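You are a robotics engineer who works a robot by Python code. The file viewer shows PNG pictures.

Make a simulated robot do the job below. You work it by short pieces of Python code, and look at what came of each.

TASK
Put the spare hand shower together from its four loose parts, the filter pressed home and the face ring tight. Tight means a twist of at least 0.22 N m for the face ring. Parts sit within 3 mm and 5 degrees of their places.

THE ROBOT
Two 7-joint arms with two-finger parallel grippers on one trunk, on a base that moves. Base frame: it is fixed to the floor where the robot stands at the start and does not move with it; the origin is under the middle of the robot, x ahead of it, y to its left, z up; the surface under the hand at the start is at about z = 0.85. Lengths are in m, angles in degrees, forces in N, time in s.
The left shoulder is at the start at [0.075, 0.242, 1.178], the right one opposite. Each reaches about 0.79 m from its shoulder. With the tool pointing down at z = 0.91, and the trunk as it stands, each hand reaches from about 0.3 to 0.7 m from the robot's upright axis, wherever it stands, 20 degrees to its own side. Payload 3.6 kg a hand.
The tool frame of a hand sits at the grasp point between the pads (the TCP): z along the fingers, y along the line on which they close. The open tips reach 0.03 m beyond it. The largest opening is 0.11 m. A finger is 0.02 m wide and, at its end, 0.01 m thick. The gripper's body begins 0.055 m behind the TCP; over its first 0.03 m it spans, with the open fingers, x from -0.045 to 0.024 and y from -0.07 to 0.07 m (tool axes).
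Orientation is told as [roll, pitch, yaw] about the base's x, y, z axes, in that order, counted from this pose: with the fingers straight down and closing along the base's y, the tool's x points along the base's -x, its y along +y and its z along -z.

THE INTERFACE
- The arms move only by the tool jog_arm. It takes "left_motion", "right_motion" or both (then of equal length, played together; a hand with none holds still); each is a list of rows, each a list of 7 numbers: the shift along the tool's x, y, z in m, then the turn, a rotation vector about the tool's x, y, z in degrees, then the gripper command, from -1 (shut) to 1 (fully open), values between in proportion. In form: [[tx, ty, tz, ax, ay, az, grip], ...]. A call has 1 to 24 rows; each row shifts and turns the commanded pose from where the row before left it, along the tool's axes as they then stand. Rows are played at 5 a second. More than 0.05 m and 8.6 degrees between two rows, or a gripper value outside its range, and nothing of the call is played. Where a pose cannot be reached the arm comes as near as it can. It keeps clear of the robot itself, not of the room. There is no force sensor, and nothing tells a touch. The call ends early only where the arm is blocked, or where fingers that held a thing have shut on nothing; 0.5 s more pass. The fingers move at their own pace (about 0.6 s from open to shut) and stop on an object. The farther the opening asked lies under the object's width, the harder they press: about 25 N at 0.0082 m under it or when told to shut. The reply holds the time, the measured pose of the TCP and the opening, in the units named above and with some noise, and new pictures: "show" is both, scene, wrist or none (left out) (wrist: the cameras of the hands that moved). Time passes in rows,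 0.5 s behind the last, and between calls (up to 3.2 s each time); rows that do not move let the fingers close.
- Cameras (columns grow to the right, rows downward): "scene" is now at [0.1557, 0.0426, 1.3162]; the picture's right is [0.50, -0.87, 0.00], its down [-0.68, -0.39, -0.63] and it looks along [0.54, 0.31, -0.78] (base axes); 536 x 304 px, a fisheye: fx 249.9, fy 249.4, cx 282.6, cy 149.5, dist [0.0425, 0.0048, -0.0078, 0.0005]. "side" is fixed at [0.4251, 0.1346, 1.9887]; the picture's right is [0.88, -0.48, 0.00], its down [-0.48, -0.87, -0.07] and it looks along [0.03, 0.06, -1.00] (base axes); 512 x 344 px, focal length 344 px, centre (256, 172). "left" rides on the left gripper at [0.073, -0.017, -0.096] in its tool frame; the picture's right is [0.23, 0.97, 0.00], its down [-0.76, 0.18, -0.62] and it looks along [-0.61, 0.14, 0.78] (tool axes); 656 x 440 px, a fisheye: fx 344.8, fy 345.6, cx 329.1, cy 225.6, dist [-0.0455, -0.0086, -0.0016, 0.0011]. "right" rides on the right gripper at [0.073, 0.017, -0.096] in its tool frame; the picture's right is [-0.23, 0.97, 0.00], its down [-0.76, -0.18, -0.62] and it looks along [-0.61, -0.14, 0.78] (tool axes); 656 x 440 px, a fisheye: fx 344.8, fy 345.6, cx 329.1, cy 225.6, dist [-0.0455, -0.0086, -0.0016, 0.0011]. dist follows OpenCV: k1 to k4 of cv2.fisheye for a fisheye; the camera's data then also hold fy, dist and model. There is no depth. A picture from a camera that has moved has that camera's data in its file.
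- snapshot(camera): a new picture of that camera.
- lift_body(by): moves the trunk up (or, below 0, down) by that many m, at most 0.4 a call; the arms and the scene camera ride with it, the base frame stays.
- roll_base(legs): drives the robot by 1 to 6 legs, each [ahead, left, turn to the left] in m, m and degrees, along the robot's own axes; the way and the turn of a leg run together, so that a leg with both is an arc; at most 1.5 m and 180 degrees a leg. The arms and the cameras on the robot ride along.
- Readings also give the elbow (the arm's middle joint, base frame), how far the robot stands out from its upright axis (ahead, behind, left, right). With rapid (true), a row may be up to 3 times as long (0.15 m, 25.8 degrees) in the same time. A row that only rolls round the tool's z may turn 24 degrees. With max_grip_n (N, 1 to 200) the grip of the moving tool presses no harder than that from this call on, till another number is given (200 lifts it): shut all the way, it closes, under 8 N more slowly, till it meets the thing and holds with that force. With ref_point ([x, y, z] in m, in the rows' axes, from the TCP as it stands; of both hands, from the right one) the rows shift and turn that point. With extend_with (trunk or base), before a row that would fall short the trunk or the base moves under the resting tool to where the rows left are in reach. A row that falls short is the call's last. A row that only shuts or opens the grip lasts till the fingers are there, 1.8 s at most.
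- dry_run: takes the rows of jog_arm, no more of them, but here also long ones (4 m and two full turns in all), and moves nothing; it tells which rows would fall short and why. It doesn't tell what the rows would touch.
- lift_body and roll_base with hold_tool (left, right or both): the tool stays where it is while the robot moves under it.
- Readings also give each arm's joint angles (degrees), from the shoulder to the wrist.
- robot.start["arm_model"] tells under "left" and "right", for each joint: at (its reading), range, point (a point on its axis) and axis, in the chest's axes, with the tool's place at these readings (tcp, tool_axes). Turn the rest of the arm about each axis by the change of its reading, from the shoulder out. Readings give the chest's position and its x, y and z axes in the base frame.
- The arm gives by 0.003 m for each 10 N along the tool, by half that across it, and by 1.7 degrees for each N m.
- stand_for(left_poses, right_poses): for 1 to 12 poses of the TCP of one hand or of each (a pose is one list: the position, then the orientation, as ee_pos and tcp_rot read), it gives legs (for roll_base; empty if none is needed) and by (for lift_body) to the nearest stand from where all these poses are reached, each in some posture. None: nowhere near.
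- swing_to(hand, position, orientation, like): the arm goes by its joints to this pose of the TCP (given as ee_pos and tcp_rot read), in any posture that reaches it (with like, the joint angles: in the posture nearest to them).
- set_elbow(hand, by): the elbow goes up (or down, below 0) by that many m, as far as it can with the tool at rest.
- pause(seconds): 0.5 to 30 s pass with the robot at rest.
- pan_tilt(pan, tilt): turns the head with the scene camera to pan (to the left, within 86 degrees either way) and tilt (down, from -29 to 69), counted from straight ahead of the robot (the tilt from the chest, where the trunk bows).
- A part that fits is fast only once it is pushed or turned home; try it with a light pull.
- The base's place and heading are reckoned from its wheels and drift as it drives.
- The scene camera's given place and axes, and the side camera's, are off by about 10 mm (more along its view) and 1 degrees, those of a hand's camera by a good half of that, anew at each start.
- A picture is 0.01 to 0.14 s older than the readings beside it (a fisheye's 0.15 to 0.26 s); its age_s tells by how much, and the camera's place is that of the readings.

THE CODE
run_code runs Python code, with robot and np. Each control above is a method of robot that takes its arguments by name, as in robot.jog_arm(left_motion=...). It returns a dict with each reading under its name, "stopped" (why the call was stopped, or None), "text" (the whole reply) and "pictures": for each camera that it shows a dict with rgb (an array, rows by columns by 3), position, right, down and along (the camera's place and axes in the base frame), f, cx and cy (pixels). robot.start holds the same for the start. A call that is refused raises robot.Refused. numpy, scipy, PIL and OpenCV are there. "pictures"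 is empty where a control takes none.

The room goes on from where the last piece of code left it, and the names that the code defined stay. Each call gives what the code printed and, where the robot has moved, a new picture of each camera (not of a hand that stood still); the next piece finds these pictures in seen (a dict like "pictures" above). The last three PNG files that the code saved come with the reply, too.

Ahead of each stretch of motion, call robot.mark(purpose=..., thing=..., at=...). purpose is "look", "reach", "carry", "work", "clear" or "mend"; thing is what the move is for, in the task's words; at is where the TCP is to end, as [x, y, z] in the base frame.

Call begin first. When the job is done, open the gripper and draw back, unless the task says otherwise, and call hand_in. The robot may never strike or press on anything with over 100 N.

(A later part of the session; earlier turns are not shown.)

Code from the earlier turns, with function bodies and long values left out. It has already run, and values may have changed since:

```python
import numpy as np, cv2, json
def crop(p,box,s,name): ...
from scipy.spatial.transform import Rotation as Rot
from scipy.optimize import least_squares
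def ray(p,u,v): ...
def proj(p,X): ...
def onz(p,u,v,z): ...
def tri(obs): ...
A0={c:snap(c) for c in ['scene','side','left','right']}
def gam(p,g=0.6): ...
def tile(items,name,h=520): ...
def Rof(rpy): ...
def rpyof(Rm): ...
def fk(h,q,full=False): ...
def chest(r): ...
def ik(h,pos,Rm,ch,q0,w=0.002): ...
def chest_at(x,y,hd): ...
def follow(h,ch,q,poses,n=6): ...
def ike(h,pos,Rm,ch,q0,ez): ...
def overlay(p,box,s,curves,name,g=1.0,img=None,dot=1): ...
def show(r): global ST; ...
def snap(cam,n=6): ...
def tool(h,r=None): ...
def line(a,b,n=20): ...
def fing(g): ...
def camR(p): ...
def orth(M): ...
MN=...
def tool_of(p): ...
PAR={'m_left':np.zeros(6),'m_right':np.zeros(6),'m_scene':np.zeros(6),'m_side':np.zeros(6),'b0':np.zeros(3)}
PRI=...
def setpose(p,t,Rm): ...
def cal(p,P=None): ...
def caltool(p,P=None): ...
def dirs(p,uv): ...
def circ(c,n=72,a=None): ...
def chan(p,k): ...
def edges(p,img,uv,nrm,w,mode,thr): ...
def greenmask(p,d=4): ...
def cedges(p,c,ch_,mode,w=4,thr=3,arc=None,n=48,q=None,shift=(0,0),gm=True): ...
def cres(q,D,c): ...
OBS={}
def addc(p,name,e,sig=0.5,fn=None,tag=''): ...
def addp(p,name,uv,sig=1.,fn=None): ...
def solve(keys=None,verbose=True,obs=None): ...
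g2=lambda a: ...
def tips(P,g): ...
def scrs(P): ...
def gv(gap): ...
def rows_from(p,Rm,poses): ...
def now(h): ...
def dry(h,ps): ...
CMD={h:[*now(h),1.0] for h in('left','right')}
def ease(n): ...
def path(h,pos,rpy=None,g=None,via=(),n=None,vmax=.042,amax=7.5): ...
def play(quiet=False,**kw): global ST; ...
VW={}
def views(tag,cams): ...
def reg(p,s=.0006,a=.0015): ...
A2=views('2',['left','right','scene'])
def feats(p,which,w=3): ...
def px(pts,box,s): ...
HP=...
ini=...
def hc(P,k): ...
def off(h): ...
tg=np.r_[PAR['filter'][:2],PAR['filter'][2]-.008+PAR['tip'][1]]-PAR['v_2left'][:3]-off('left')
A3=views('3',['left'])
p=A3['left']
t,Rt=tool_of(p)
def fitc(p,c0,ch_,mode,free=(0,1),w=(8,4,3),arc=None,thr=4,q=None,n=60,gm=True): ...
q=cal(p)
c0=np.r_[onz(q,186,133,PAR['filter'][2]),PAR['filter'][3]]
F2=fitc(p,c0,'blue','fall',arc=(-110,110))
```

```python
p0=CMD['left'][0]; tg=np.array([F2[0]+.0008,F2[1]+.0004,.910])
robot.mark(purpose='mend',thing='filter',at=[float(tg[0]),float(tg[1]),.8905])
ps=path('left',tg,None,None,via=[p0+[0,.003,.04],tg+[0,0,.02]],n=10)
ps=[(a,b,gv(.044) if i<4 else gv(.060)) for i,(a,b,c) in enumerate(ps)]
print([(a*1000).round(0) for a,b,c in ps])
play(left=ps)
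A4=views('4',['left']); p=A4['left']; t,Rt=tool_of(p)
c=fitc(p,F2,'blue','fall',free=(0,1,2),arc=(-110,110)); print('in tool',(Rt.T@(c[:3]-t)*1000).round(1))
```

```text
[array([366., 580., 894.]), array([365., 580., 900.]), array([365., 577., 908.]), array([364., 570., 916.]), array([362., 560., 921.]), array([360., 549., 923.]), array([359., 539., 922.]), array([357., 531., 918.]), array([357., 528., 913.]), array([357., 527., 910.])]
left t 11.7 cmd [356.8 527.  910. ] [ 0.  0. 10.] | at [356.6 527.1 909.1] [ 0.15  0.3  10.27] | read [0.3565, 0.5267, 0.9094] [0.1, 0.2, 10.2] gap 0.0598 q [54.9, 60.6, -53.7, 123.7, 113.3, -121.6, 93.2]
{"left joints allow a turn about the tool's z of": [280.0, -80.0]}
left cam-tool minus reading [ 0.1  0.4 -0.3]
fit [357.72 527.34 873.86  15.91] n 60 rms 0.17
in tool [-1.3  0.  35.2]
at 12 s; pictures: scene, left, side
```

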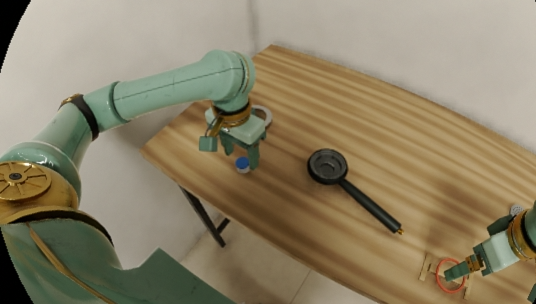

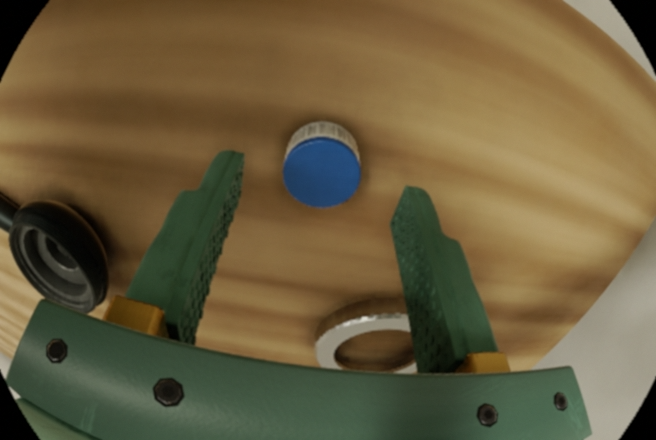

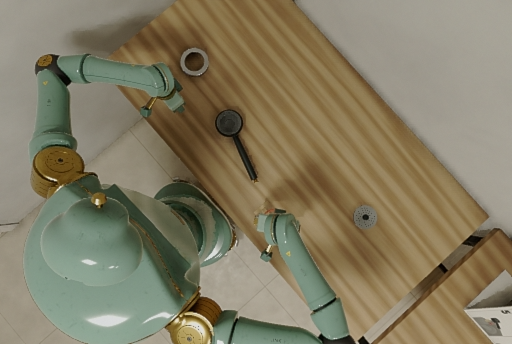

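```python
overlay(cal(p),(0,190,125,320),9,[circ(hc(PAR,k)) for k in HP],'a.png',g=.5,dot=1)
crop(gam(p,.5),(0,190,125,320),9,'b.png')
for k in ['0left','1left','2left','3left','4left','0right','1right','2right']:
    v=VW[k]; t_,R_=tool_of(v); t2,R2=tool(v['cam'],v['st']); ch=chest(v['st']); f_=fk(v['cam'],v['st'][v['cam']+'_joint angles'])
    print(k,((t_-t2)*1000).round(1),Rot.from_matrix(R_@R2.T).as_rotvec(degrees=True).round(2),'fk-read',((ch[0]+ch[1]@f_[0]-t2)*1000).round(1),(PAR.get('v_'+k,np.zeros(3))[:3]*1000).round(1))
```

```text
0left [0.5 0.4 0.2] [-0.03  0.05 -0.03] fk-read [ 0.2 -0.8  0.8] [-0.5 -0.5  0.4]
1left [0.2 0.2 0.3] [ 0.01  0.02 -0.1 ] fk-read [-1.3  0.2  0.8] [-0.2  0.6 -0.2]
2left [-0.2 -1.1  1. ] [-0.07  0.06  0.08] fk-read [-1.  -0.8  1.6] [-0.2 -0.3  0.5]
3left [-1.4 -0.6 -1.3] [-0.05  0.03  0.04] fk-read [-0.6 -0.3  0.5] [0. 0. 0.]
4left [ 0.1  0.4 -0.3] [0.03 0.11 0.07] fk-read [-0.6  0.3  0.5] [0. 0. 0.]
0right [-0.5 -0.1  0.3] [-0.03 -0.05 -0.06] fk-read [ 0.4 -0.5  2.2] [0.8 0.6 0.2]
1right [-0.4  1.2  0.5] [-0.01 -0.01 -0.07] fk-read [-0.4  0.2  0.1] [ 0.5  0.  -0.7]
2right [ 1.1  1.7 -1.5] [ 0.02 -0.01  0.02] fk-read [-0.9  1.6 -1. ] [-0.3 -0.4 -0.2]
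at 12 s; pictures: a.png, b.png
```

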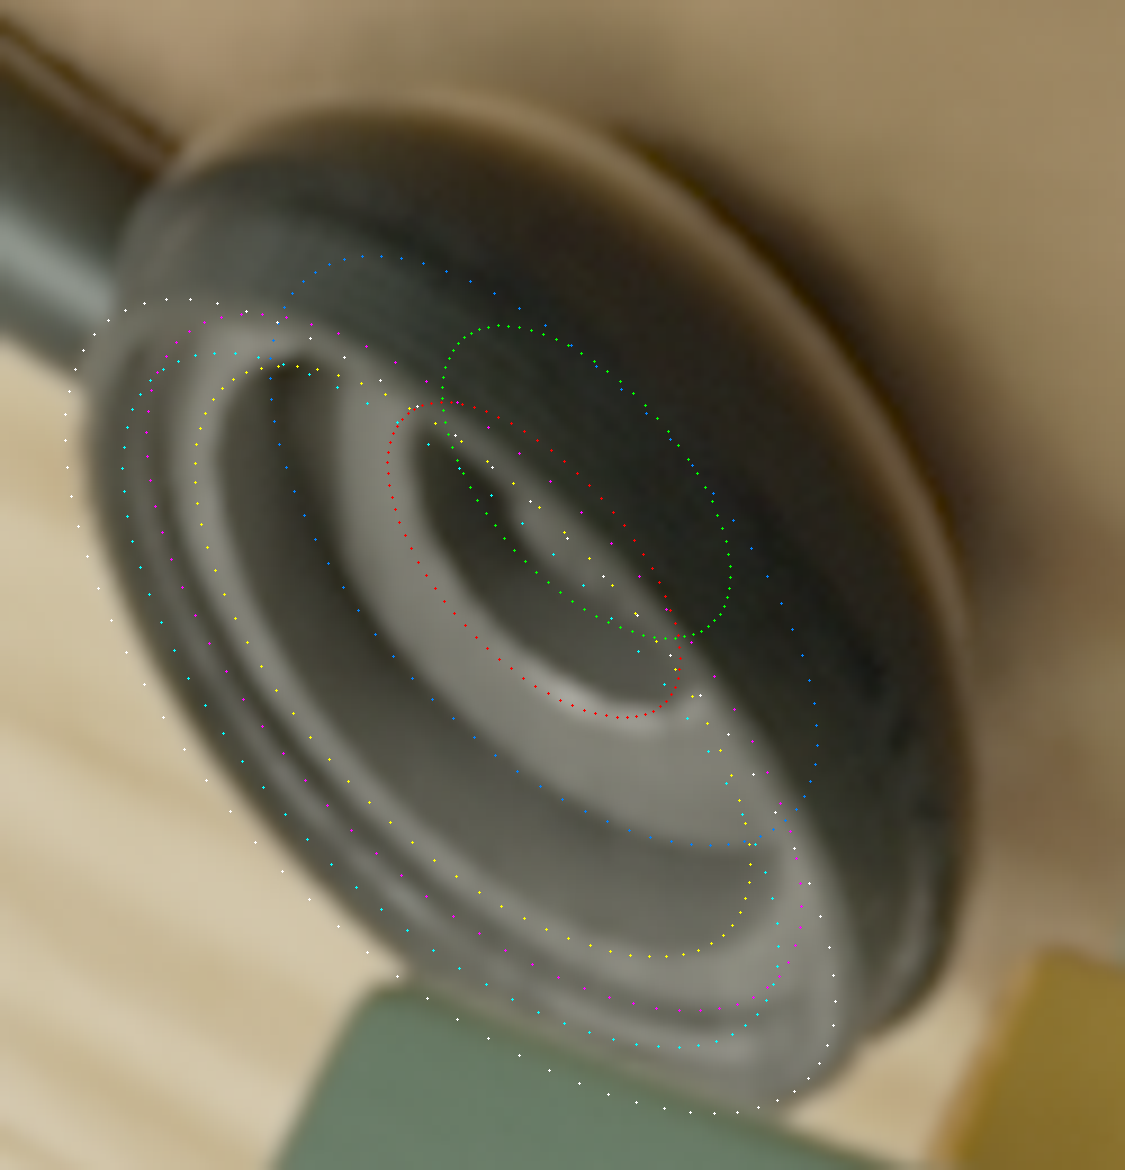

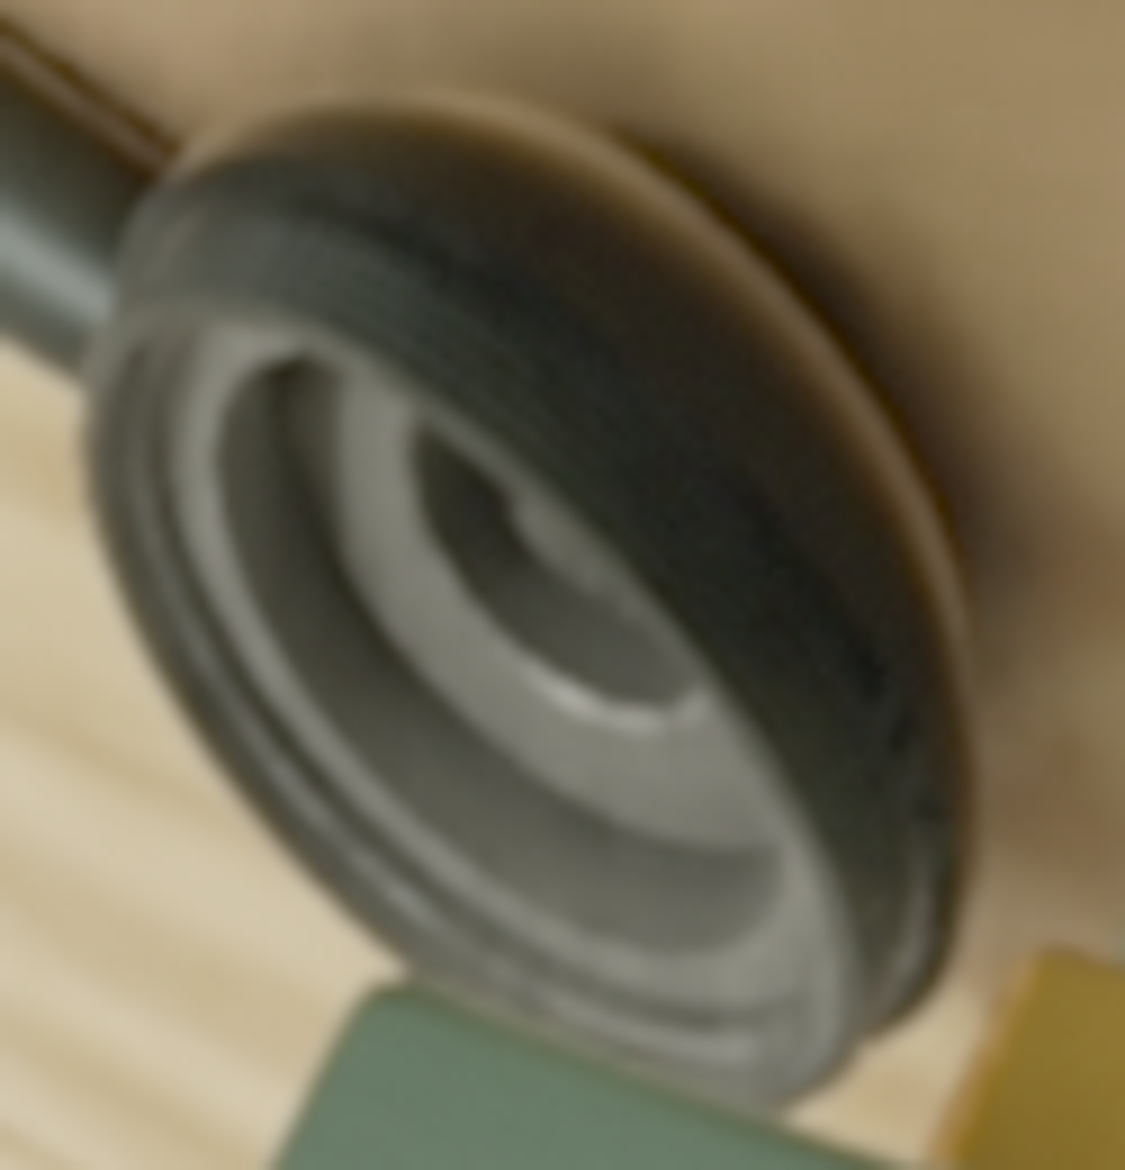

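```python
PAR['f2']=F2[:2].copy()
for v in(A3['left'],A4['left']):
    reg(v,.0008)
    c=fitc(v,F2,'blue','fall',free=(0,1,2),arc=(-110,110))
    addc(v,'f2',cedges(v,c,'blue','fall',3,5,arc=(-100,100)),fn=lambda P:np.r_[P['f2'],P['filter'][2:]])
    addc(v,'ring',cedges(v,PAR['ring'],'grey','rise',4,3,arc=(90,270)))
addc(A3['left'],'filtB',px([(520,88),(560,58),(610,46),(670,66),(712,115),(725,170),(714,218)],(0,60),3),.7,fn=lambda P:np.r_[P['f2'],P['tab'],P['fB']])
HP4={'boreT':[(412,450),(425,530),(470,605),(540,670),(620,705),(680,700)],'boreB':[(512,510),(540,560),(590,590)],
'ledI':[(216,450),(240,380),(300,355),(235,570),(310,710),(430,845),(560,930),(680,955),(760,925)],
'ledO':[(172,450),(200,590),(290,750),(420,890),(560,980),(700,1008)],'stepI':[(150,470),(190,620),(290,790),(420,915),(600,1012),(720,1033)],
'head':[(86,450),(110,570),(190,740),(290,870),(380,955),(858,1000),(830,880),(740,710),(600,550),(450,410),(300,325),(170,305)]}
for k,v in HP4.items(): addc(p,k,px(v,(0,190),9),.7,fn=lambda P,k=k:hc(P,k))
OBS.pop(('2left','floor'))
solve()
```

```text
fit [356.32 526.44 875.68  15.91] n 60 rms 0.15
fit [357.72 527.34 873.86  15.91] n 60 rms 0.17
few 4left boreB
m_left [ 3.1 -1.7 11.3  0.7 -1.4  3.7] +- [0.3 2.  2.5 2.4 1.9 1.6]
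m_right [-3.5 -5.5 -2.   7.   8.6 -7.3] +- [0.3 2.  2.5 2.6 1.9 1.6]
m_scene [-0.1 -4.  -4.  10.8  4.4 -0.6] +- [3.  5.1 2.8 8.8 4.7 3.7]
m_side [ 6.8  1.3 -5.1  2.9  7.7 10. ] +- [8.6 8.5 5.1 7.4 7.6 3.3]
b0 [ 0.1  0.  -5.3] +- [0.9 1.  1.6]
tip [ 9.5 21.8] +- [0.2 3.2]
scr [ 22.3  45.6  25.  -70.4] +- [0.9 0.8 0.4 3.2]
filter [366.  579.9 875.5  15.9] +- [0.6 0.6 3.3 0.1]
seal [446.5  33.4 871.   33.3] +- [0.9 0.7 3.4 0.2]
knob [ 713.5 -105.7  870.2    8. ] +- [ 3.   1.8  4.  10. ]
head [478.3 380.3 888.2  41.1] +- [0.9 0.6 3.3 0.3]
ring [478.5 621.8 870.5  33.4] +- [0.9 0.7 3.3 0.2]
brass [458.6 169.9 871.9   5. ] +- [ 1.6  1.   4.2 10. ]
v_0left [-0.6 -0.5  0.3 -1.2  0.3 -0.5] +- [0.8 0.8 0.6 1.5 1.4 1.4]
v_0right [ 0.9  0.7  0.1  0.8 -1.1 -0. ] +- [0.8 0.8 0.7 1.3 1.5 1.3]
v_1left [-0.4  0.8 -0.2  0.9  0.8  0.4] +- [0.7 0.7 0.8 1.5 1.4 1.4]
v_1right [ 0.5  0.1 -0.8 -1.1  0.1  1.6] +- [0.7 0.7 0.6 1.2 1.3 1.5]
v_2left [-0.1 -0.   0.   0.1  0.1  0.6] +- [0.5 0.5 0.5 1.2 1.3 1.2]
v_2right [-0.2 -0.5 -0.3 -0.3  0.3 -0.7] +- [0.7 0.8 0.7 1.5 1.4 1.5]
ringo [47.1] +- [0.3]
plate [ 714.3 -106.3  862.8   38.7] +- [2.  1.3 3.6 0.4]
boreT [-20.3  16.1] +- [0.4 0.3]
boreB [-29.2  16.1] +- [0.7 0.5]
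floor [-20.3  30.1] +- [0.6 0.6]
ledI [-7.1 30.1] +- [0.4 0.3]
ledO [-5.2 34.5] +- [0.5 0.6]
stepI [-2.1 34.4] +- [0.5 0.6]
tab [854.2] +- [3.3]
fB [16.] +- [0.2]
f2 [357.1 526.6] +- [0.6 0.5]
v_3left [ 0.6  0.1 -0.2  0.5 -0.6 -0.6] +- [0.6 0.5 0.6 1.5 1.5 1.4]
v_4left [-0.5 -0.7  1.2  0.2  0.3 -0.6] +- [0.5 0.5 0.6 1.3 1.4 1.3]
{'left/tips': 0.48, 'left/scr': 0.31, 'right/tips': 0.54, 'right/scr': 0.23, '0scene/filter_pt': 0.09, '0side/filter_pt': 0.23, '0right/knob_pt': 0.42, '0side/knob_pt': 0.1, '0left/knob_pt': 0.43, '0left/head_pt': 0.89, '0right/head_pt': 0.89, '0scene/head_pt': 0.35, '0side/head_pt': 0.34, '0left/ring_pt': 1.64, '0scene/ring_pt': 0.38, '0side/ring_pt': 0.07, '0left/brass_pt': 0.57, '0right/brass_pt': 0.5, '0scene/brass_pt': 0.25, '0side/brass_pt': 0.39, '1right/head_pt': 1.27, '1right/knob_pt': 0.47, '1right/brass_pt': 0.58, '1scene/filter_pt': 0.53, '1scene/ring_pt': 0.39, '1scene/head_pt': 0.65, '1scene/brass_pt': 0.26, '2right/knob_pt': 0.62, '0left/filter': 0.19, '0left/seal': 0.18, '0right/filter': 0.27, '0right/seal': 0.12, '0right/ring': 0.39, '0right/ringo': 0.15, '0right/plate': 0.19, '1left/filter': 0.15, '1left/ring': 0.23, '1left/ringo': 0.2, '1right/filter': 0.15, '1right/seal': 0.14, '1right/ring': 0.24, '1right/ringo': 0.27, '1right/plate': 0.16, '2left/filter': 0.13, '2left/ring': 0.29, '2left/ringo': 0.23, '2right/seal': 0.24, '2right/plate': 0.16, '0side/seal': 0.15, '0side/plate': 0.11, '0scene/seal': 0.12, '1scene/seal': 0.09, '2left/boreT': 0.41, '2left/boreB': 0.77, '2left/ledI': 0.45, '2left/ledO': 0.22, '2left/stepI': 0.61, '2left/head': 0.69, 'geo/a': 0.85, '0left/boreT': 0.26, '0left/ledI': 0.08, '2left/ringB': 0.59, '2left/filtB': 0.26, '0scene/filtB': 0.24, '0left/filtB': 0.19, '0right/filtB': 0.24, '3left/f2': 0.12, '3left/ring':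 0.17, '4left/f2': 0.15, '4left/ring': 0.15, '3left/filtB': 0.43, '4left/boreT': 0.23, '4left/ledI': 0.44, '4left/ledO': 0.61, '4left/stepI': 0.44, '4left/head': 0.4}
at 12 s; pictures: none, as the robot has not moved
```

```python
def hold(h,g,n=1,at=None):
    a=at or CMD[h]; return [(a[0],a[1],g)]*n
tg=np.array([.3575,.527,.8890])
robot.mark(purpose='reach',thing='filter',at=list(map(float,tg)))
ps=path('left',tg,None,None,n=5)
play(left=ps+hold('left',-1,1,ps[-1]),max_grip_n=22)
A5=views('5',['left']); p=A5['left']; t,Rt=tool_of(p)
F2=np.r_[PAR['f2'],PAR['filter'][2:]]
c=fitc(p,F2,'blue','fall',free=(0,1),arc=(-70,70)); print('in tool',(Rt.T@(c[:3]-t)*1000).round(1))
overlay(cal(p),(220,110,420,290),5.5,[circ(c),circ(np.r_[c[:2],PAR['tab'],PAR['fB']]),t+tips(PAR,ST['left_finger_gap'])@Rt.T],'a.png',dot=1);
```

```text
left t 14.4 cmd [357.5 527.  889. ] [ 0.  0. 10.] | at [358.2 527.2 889.3] [-0.18  0.08 10.19] | read [0.3568, 0.5271, 0.8894] [-0.3, 0.2, 10.2] gap 0.0307 q [51.5, 59.9, -53.4, 122.5, 108.5, -118.5, 90.2]
{"left joints allow a turn about the tool's z of": [280.0, -80.0]}
left cam-tool minus reading [ 1.4  0.1 -0.1]
fit [359.14 527.56 875.48  15.88] n 52 rms 0.12
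in tool [-1.1  0.2 13.9]
at 14 s; pictures: scene, left, side, a.png
```

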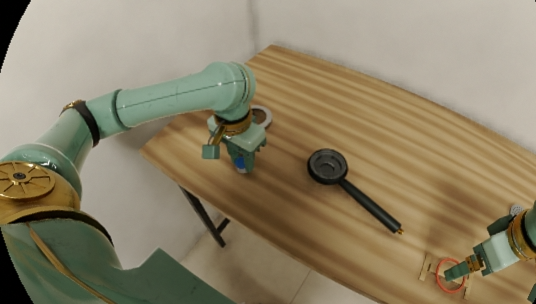

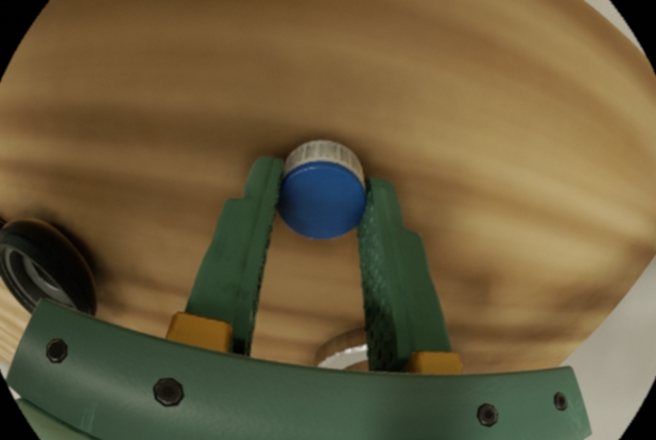

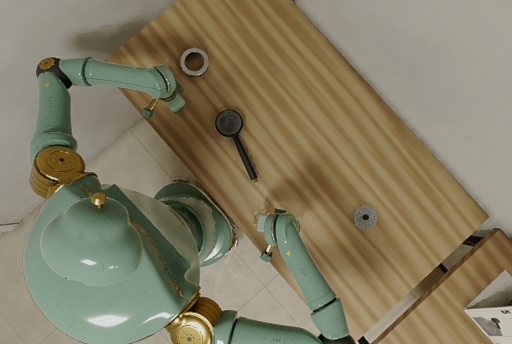

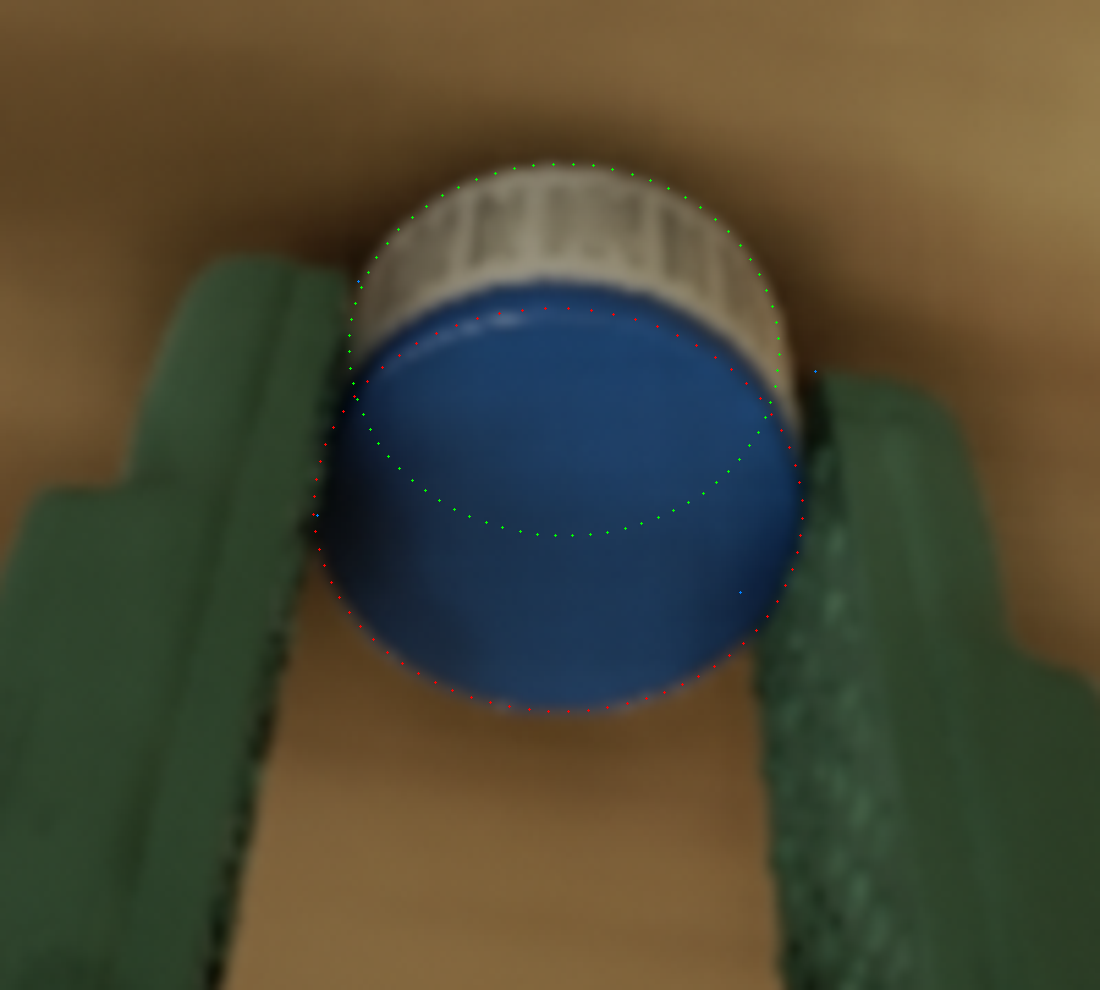

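```python
FT=np.array([-.0011,.0002,.0139])
Rg=Rof([0,0,10]); tg=np.r_[PAR['head'][:2]-(Rg@FT)[:2],.935]; p0=CMD['left'][0]
robot.mark(purpose='carry',thing='filter',at=[float(tg[0]),float(tg[1]),.90])
ps=path('left',tg,None,None,via=[p0+[0,0,.08],tg+[0,0,.035]],n=11); print([(a*1000).round(0) for a,b,c in ps])
play(left=ps)
A6=views('6',['left','scene']); p=A6['left']; t,Rt=tool_of(p)
overlay(cal(p),(230,70,430,260),5.5,[circ(hc(PAR,k)) for k in HP],'a.png',g=.5,dot=1)
crop(gam(p,.5),(230,70,430,260),5.5,'b.png');
```

```text
[array([358., 527., 897.]), array([361., 523., 912.]), array([370., 512., 928.]), array([384., 495., 941.]), array([401., 474., 950.]), array([419., 451., 955.]), array([437., 429., 957.]), array([454., 409., 955.]), array([467., 392., 950.]), array([475., 382., 942.]), array([477., 380., 935.])]
left t 17.0 cmd [477.3 379.9 935. ] [ 0.  0. 10.] | at [477.1 381.3 934.9] [-0.26  0.15 10.16] | read [0.4774, 0.3805, 0.9346] [-0.3, 0.2, 10.1] gap 0.0307 q [73.7, 27.1, -66.8, 100.9, 117.6, -131.3, 110.7]
{"left joints allow a turn about the tool's z of": [300.0, -70.0]}
left cam-tool minus reading [-0.3  0.8  0.3]
at 17 s; pictures: scene, left, side, a.png, b.png
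```

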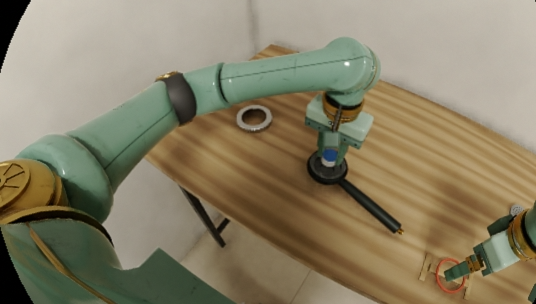

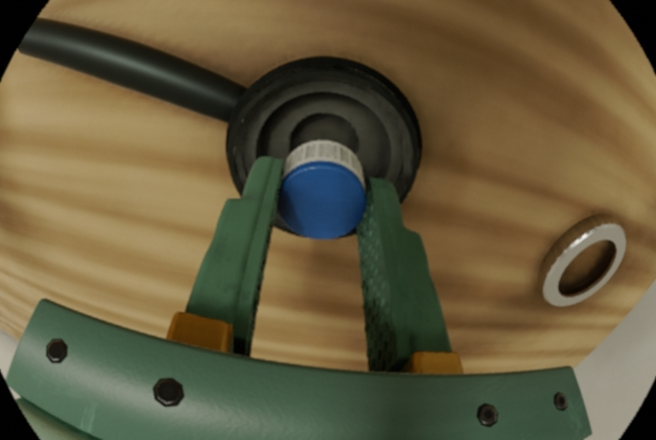

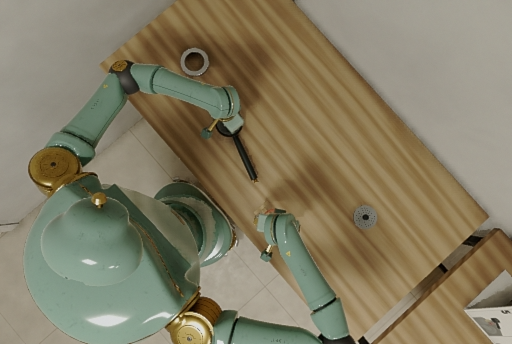

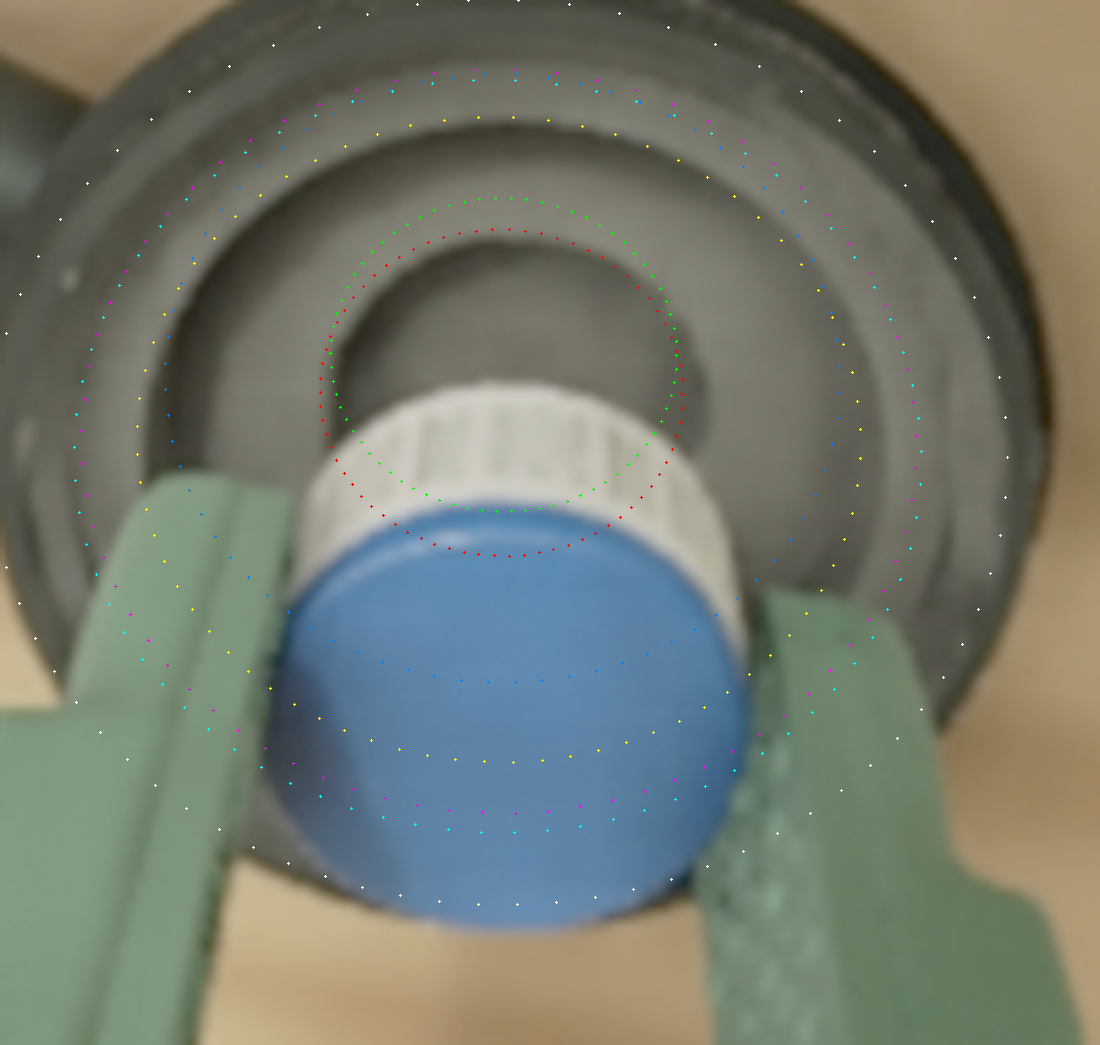

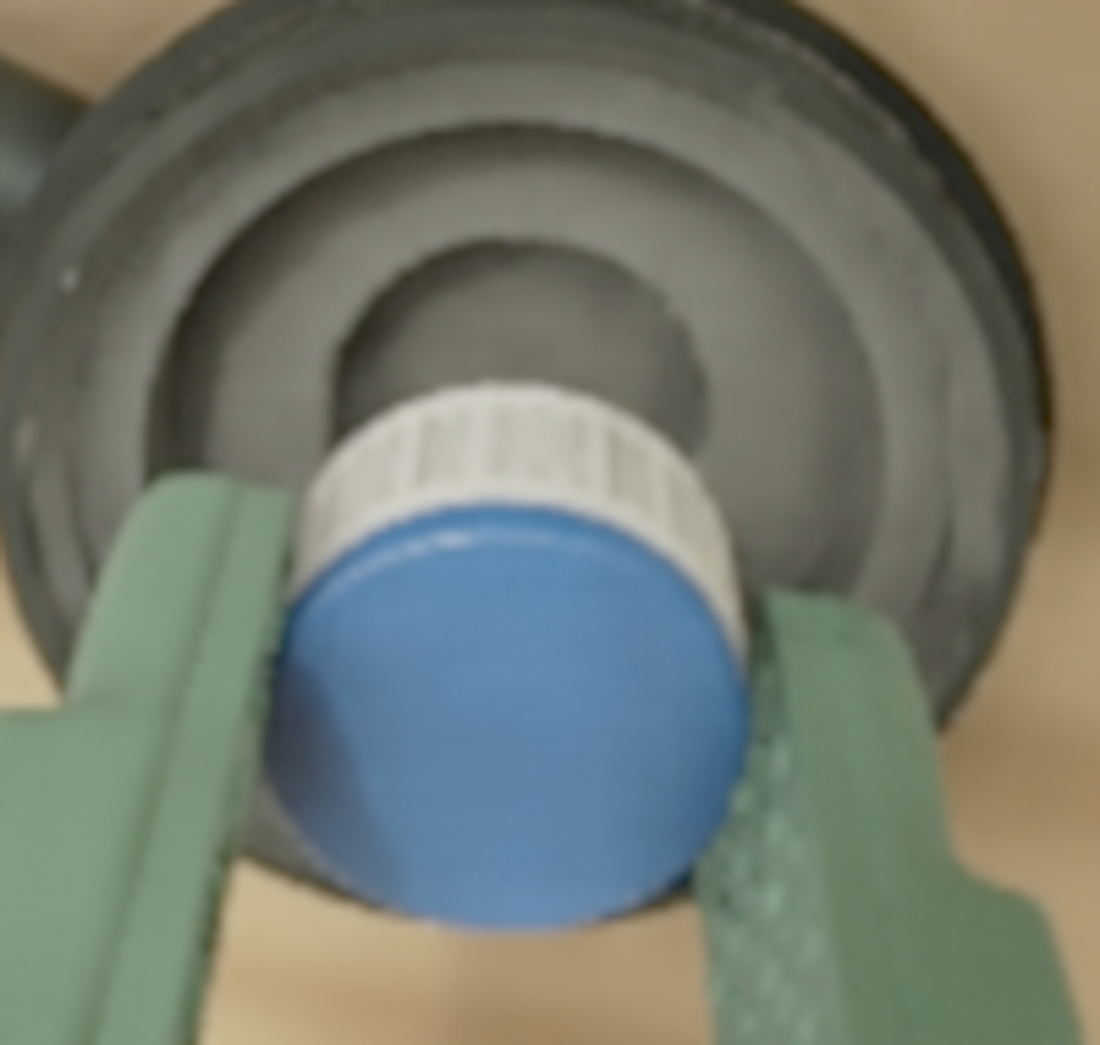

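```python
def blend(v,w=.85):
    h=v['cam']
    if h not in MN: return
    if 'raw' not in v: v['raw']=tool_of(v)
    t1,R1=v['raw']; t2,R2=tool(h,v['st']); t_=t1+(t2-t1)*w; R_=Rot.from_matrix([R1,R2]).mean().as_matrix()
    v.update(setpose(v,t_+R_@MN[h][0],R_@MN[h][1]))
def cost():
    return sum((((fn(PAR)*w)**2).sum()) for fn,w in OBS.values()),sum((((PAR[k]-PRI[k][0])/PRI[k][1])**2).sum() for k in PRI if k.startswith('v_'))
reg(p,.0008); reg(A5['left'],.0008)
for k in('boreT','ledI'):
    c=fitc(p,hc(PAR,k),'lum','rise',free=(0,1,3),w=(6,4,3),arc=(85,275),thr=.8,gm=False)
    addc(p,k,cedges(p,c,'lum','rise',3,.8,arc=(85,275),gm=False),fn=lambda P,k=k:hc(P,k))
feats(p,'r',4)
v=A5['left']; addc(v,'ring',cedges(v,PAR['ring'],'grey','rise',4,3,arc=(90,270)))
for w in(0,1,.75):
    for v in VW.values(): blend(v,w)
    solve(verbose=w==.75); print(w,cost())
```

```text
fit [479.14 382.27 867.84  17.07] n 60 rms 0.25
fit [478.99 382.   881.13  31.08] n 59 rms 0.13
0 (np.float64(129.73481602976193), np.float64(18.27160387882748))
1 (np.float64(132.22551073024917), np.float64(17.015822005366875))
m_left [ 3.1 -1.9 11.3 -1.5 -2.3  3.4] +- [0.3 2.  2.5 2.2 1.8 1.5]
m_right [-3.6 -5.8 -2.   4.7  8.8 -6. ] +- [0.3 2.  2.5 2.4 1.8 1.6]
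m_scene [-1.2 -3.1 -4.4 13.3  6.6 -1.1] +- [3.  5.1 2.8 8.8 4.7 3.6]
m_side [ 6.4  1.  -6.4  2.7  8.2 11.2] +- [8.6 8.5 5.  7.4 7.5 3.3]
b0 [-0.5  0.5 -6.4] +- [0.9 1.  1.5]
tip [ 9.5 21.8] +- [0.2 3.2]
scr [ 22.5  45.5  25.  -70.3] +- [0.9 0.8 0.4 3.3]
filter [366.7 580.1 875.4  15.9] +- [0.6 0.6 3.3 0.1]
seal [446.6  33.3 871.1  33.4] +- [0.8 0.7 3.4 0.2]
knob [ 713.7 -106.4  870.6    8. ] +- [ 3.   1.8  4.  10. ]
head [478.1 380.7 889.2  41.1] +- [0.7 0.5 3.3 0.3]
ring [479.8 622.  870.6  33.4] +- [0.8 0.7 3.3 0.1]
brass [458.8 169.8 872.2   5. ] +- [ 1.6  1.   4.2 10. ]
v_0left [-0.5 -0.1  0.4 -0.8  0.  -0.6] +- [0.7 0.7 0.6 1.4 1.3 1.4]
v_0right [ 0.6  0.4  0.3  0.5 -1.1 -0. ] +- [0.7 0.7 0.7 1.2 1.4 1.3]
v_1left [-0.3  0.9 -0.1  1.2  0.5  0.3] +- [0.7 0.8 0.7 1.6 1.3 1.4]
v_1right [ 0.   0.3 -0.3 -0.9  0.2  1.1] +- [0.6 0.7 0.6 1.2 1.3 1.3]
v_2left [ 0.  -0.4  1.  -1.  -0.1  0. ] +- [0.5 0.5 0.6 1.3 1.4 1.1]
v_2right [ 0.3  0.2 -0.7  0.1  0.3 -0.5] +- [0.7 0.7 0.8 1.4 1.4 1.4]
ringo [47.2] +- [0.2]
plate [ 714.4 -106.9  863.3   38.8] +- [2.  1.3 3.7 0.4]
boreT [-20.5  16.5] +- [0.4 0.2]
boreB [-29.4  16.5] +- [0.7 0.5]
floor [-20.5  30.6] +- [0.6 0.5]
ledI [-7.2 30.6] +- [0.4 0.2]
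ledO [-5.  34.3] +- [0.5 0.5]
stepI [-2.  34.2] +- [0.5 0.6]
tab [854.1] +- [3.3]
fB [16.] +- [0.2]
f2 [357.8 526.6] +- [0.6 0.5]
v_3left [ 0.2 -0.1 -0.9  0.4 -0.3 -0.8] +- [0.5 0.5 0.6 1.4 1.4 1.4]
v_4left [ 0.  -0.4  1.1  0.1  0.2 -0.4] +- [0.5 0.5 0.6 1.2 1.4 1.3]
v_6left [-0.2 -0.5 -0.4  0.5  0.3  0.5] +- [0.5 0.5 0.6 1.3 1.4 1.3]
v_5left [-0.1 -0.1 -0.3 -0.1  0.2 -0. ] +- [0.8 0.7 0.6 1.5 1.5 1.5]
{'left/tips': 0.49, 'left/scr': 0.28, 'right/tips': 0.55, 'right/scr': 0.2, '0scene/filter_pt': 0.09, '0side/filter_pt': 0.17, '0right/knob_pt': 0.43, '0side/knob_pt': 0.1, '0left/knob_pt': 0.37, '0left/head_pt': 0.74, '0right/head_pt': 1.1, '0scene/head_pt': 0.56, '0side/head_pt': 0.3, '0left/ring_pt': 1.65, '0scene/ring_pt': 0.35, '0side/ring_pt': 0.14, '0left/brass_pt': 0.51, '0right/brass_pt': 0.52, '0scene/brass_pt': 0.29, '0side/brass_pt': 0.41, '1right/head_pt': 1.66, '1right/knob_pt': 0.53, '1right/brass_pt': 0.49, '1scene/filter_pt': 0.48, '1scene/ring_pt': 0.29, '1scene/head_pt': 0.56, '1scene/brass_pt': 0.27, '2right/knob_pt': 0.63, '0left/filter': 0.18, '0left/seal': 0.21, '0right/filter': 0.27, '0right/seal': 0.15, '0right/ring': 0.41, '0right/ringo': 0.15, '0right/plate': 0.19, '1left/filter': 0.16, '1left/ring': 0.23, '1left/ringo': 0.21, '1right/filter': 0.15, '1right/seal': 0.16, '1right/ring': 0.22, '1right/ringo': 0.27, '1right/plate': 0.14, '2left/filter': 0.14, '2left/ring': 0.29, '2left/ringo': 0.19, '2right/seal': 0.26, '2right/plate': 0.13, '0side/seal': 0.16, '0side/plate': 0.11, '0scene/seal': 0.11, '1scene/seal': 0.08, '2left/boreT': 0.47, '2left/boreB': 0.8, '2left/ledI': 0.67, '2left/ledO': 0.26, '2left/stepI': 0.56, '2left/head': 0.7, 'geo/a': 1.0, '0left/boreT': 0.42, '0left/ledI': 0.2, '2left/ringB': 0.61, '2left/filtB': 0.25, '0scene/filtB':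 0.24, '0left/filtB': 0.18, '0right/filtB': 0.27, '3left/f2': 0.14, '3left/ring': 0.19, '4left/f2': 0.15, '4left/ring': 0.12, '3left/filtB': 0.44, '4left/boreT': 0.46, '4left/ledI': 0.38, '4left/ledO': 0.62, '4left/stepI': 0.44, '4left/head': 0.44, '6left/boreT': 0.49, '6left/ledI': 0.26, '6left/ring': 0.12, '6left/ringo': 0.22, '5left/ring': 0.11}
0.75 (np.float64(131.42872606423452), np.float64(14.63884855241294))
at 17 s; pictures: none, as the robot has not moved
```

```python
def views(tag,cams):
    o={}
    for c in cams:
        p=snap(c); p['name']=tag+c; o[c]=p; VW[p['name']]=p; blend(p,.7)
    return o
def tool_cal(p):
    t,Rt=tool_of(p); k='v_'+p['name']
    if k in PAR:
        dR=Rot.from_rotvec(PAR[k][3:]).as_matrix(); t=p['position']+PAR[k][:3]+dR@(t-p['position']); Rt=dR@Rt
    return t,Rt
t,Rt=tool_cal(p); fb=t+Rt@(FT+[0,0,.0213]); print('filter bottom',(fb*1000).round(2))
cs=[fitc(p,hc(PAR,k),'lum','rise',free=fr,w=(6,4,3),arc=(85,275),thr=.8,gm=False) for k in('boreT','ledI') for fr in((0,1,3),(0,1))]
d=np.mean(cs,0)[:2]-fb[:2]; print('corr',d*1000)
tg=np.r_[CMD['left'][0][:2]+d,.9075]
play(left=path('left',tg,None,None,n=6))
A7=views('7',['left','scene']); p=A7['left']; t,Rt=tool_of(p); fb=t+Rt@(FT+[0,0,.0213]); print('filter bottom',(fb*1000).round(2))
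c=fitc(p,hc(PAR,'ledI'),'lum','rise',free=(0,1,3),w=(6,4,3),arc=(115,245),thr=.8,gm=False)
c=fitc(p,np.r_[hc(PAR,'ledI')[:3],.031],'lum','rise',free=(0,1),w=(6,4,3),arc=(115,245),thr=.8,gm=False)
overlay(cal(p),(230,70,430,260),5.5,[circ(c),circ(np.r_[fb,.016]),circ(np.r_[c[:2],hc(PAR,'boreT')[2],.017])],'a.png',g=.5,dot=1);
```

```text
filter bottom [478.02 380.48 899.1 ]
fit [478.52 380.96 868.73  16.9 ] n 60 rms 0.25
fit [478.11 380.78 868.73  16.54] n 60 rms 0.43
fit [478.32 380.68 881.96  30.75] n 59 rms 0.13
fit [478.09 380.61 881.96  30.57] n 59 rms 0.23
corr [0.24496155 0.27414528]
left t 18.4 cmd [477.5 380.2 907.5] [ 0.  0. 10.] | at [478.7 380.6 905.9] [-0.3   0.15 10.23] | read [0.4772, 0.3799, 0.9076] [-0.3, 0.3, 10.2] gap 0.0307 q [69.7, 26.5, -66.3, 99.5, 112.0, -128.9, 107.3]
{"left joints allow a turn about the tool's z of": [290.0, -70.0]}
filter bottom [478.58 380.3  871.89]
fit [477.74 381.17 881.96  30.31] n 60 rms 0.12
fit [478.5  381.47 881.96  31.  ] n 60 rms 0.45
at 18 s; pictures: scene, left, side, a.png
```

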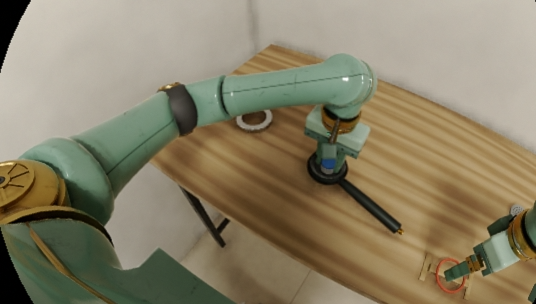

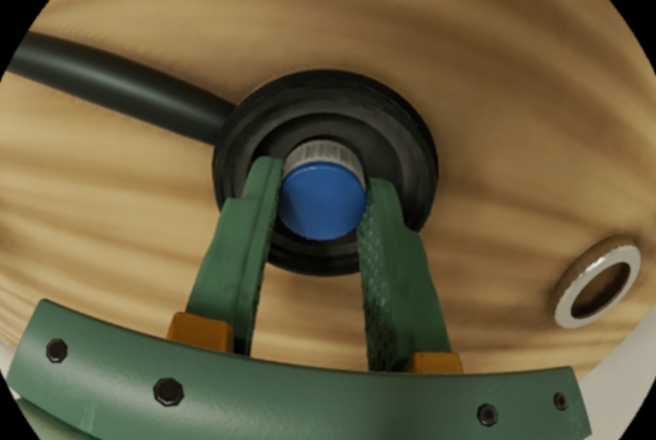

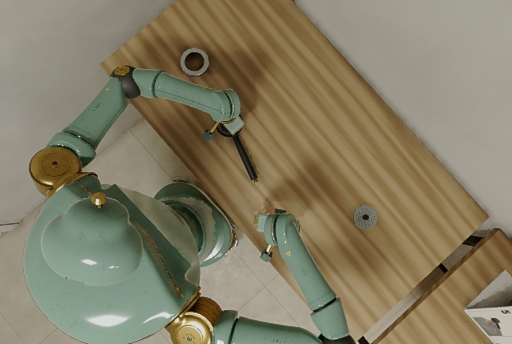

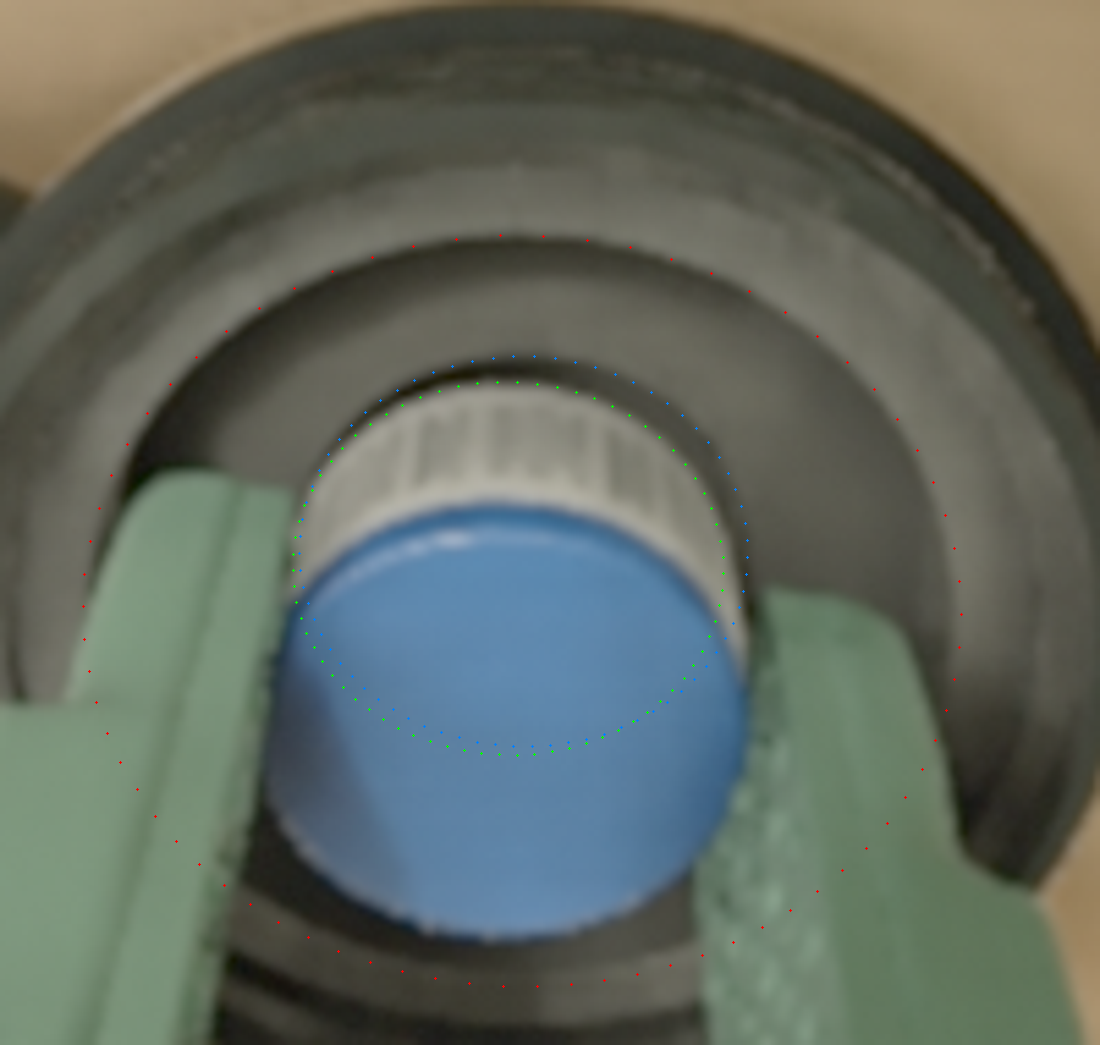

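```python
tg=np.r_[CMD['left'][0][:2]+[-.0003,.0009],.8935]
robot.mark(purpose='work',thing='filter',at=list(map(float,tg)))
R_=CMD['left'][1]
play(left=[(np.r_[tg[:2],z],R_,-1) for z in(.9065,.905,.9035,.902,.900,.898,.8955,.8935)])
def chk(tag,name='a.png'):
    global p
    A=views(tag,['left']); p=A['left']; t,Rt=tool_of(p); ft=t+Rt@FT; print('filter top by grip',(ft*1000).round(2))
    c=fitc(p,hc(PAR,'ledI'),'lum','rise',free=(0,1,3),w=(6,4,3),arc=(120,240),thr=.8,gm=False)
    overlay(cal(p),(200,60,460,300),4.5,[circ(c),circ(np.r_[ft,.0159]),circ(np.r_[c[:2],hc(PAR,'boreT')[2],.0168])],name,g=.5,dot=1)
chk('8')
```

```text
left t 20.2 cmd [477.2 381.1 893.5] [ 0.  0. 10.] | at [479.3 381.8 897.5] [-0.21 -0.02 10.26] | read [0.478, 0.3807, 0.8977] [-0.1, -0.1, 10.2] gap 0.0307 q [67.4, 26.1, -64.8, 99.1, 109.8, -129.3, 106.3]
{"left joints allow a turn about the tool's z of": [290.0, -70.0]}
filter top by grip [479.45 381.4  883.73]
fit [478.09 381.01 881.96  30.52] n 60 rms 0.1
at 20 s; pictures: scene, left, side, a.png
```

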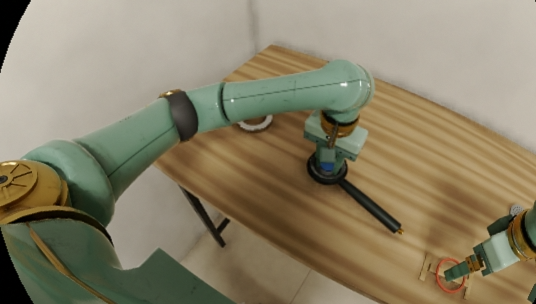

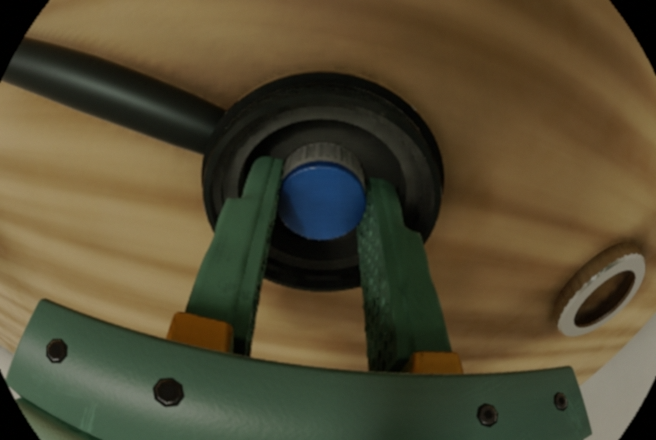

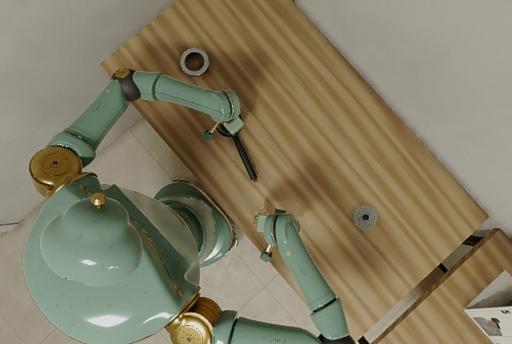

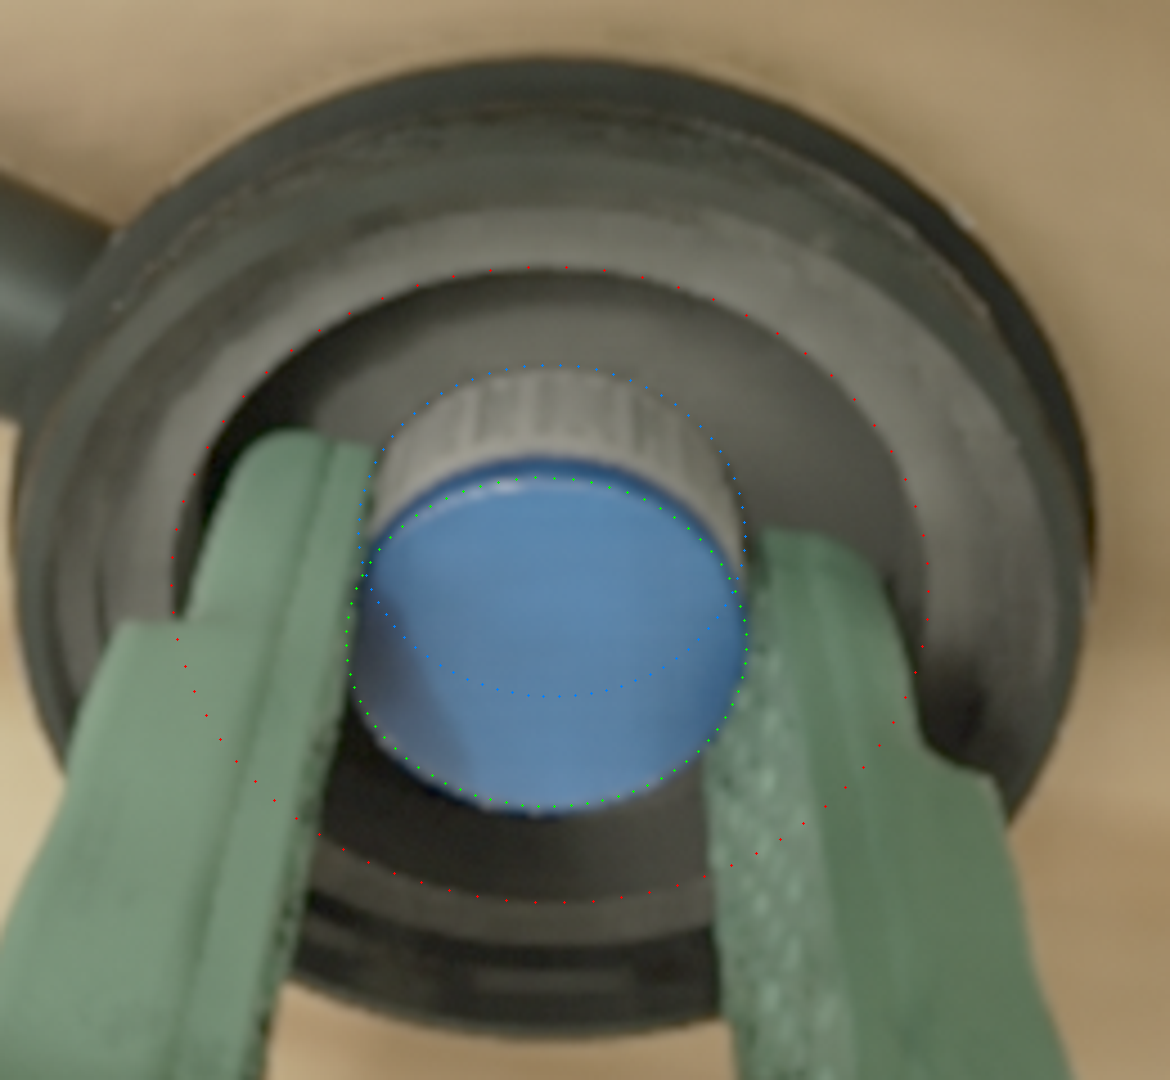

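```python
xy=CMD['left'][0][:2]+[-.0004,0]
robot.mark(purpose='work',thing='filter',at=[float(xy[0]),float(xy[1]),.894])
play(left=[(np.r_[xy,z],R_,-1) for z in(.8915,.8895,.8875,.8855)],max_grip_n=200)
chk('9')
```

```text
left t 21.2 cmd [476.8 381.1 885.5] [ 0.  0. 10.] | at [479.4 381.3 895.2] [ 0.   -0.24 10.2 ] | read [0.4786, 0.381, 0.8954] [0.0, -0.2, 10.1] gap 0.0307 q [67.0, 26.0, -64.9, 98.9, 109.0, -128.9, 105.8]
{"left joints allow a turn about the tool's z of": [290.0, -70.0]}
filter top by grip [479.95 381.49 881.45]
fit [479.92 381.57 881.96  31.1 ] n 60 rms 0.09
at 21 s; pictures: scene, left, side, a.png
```

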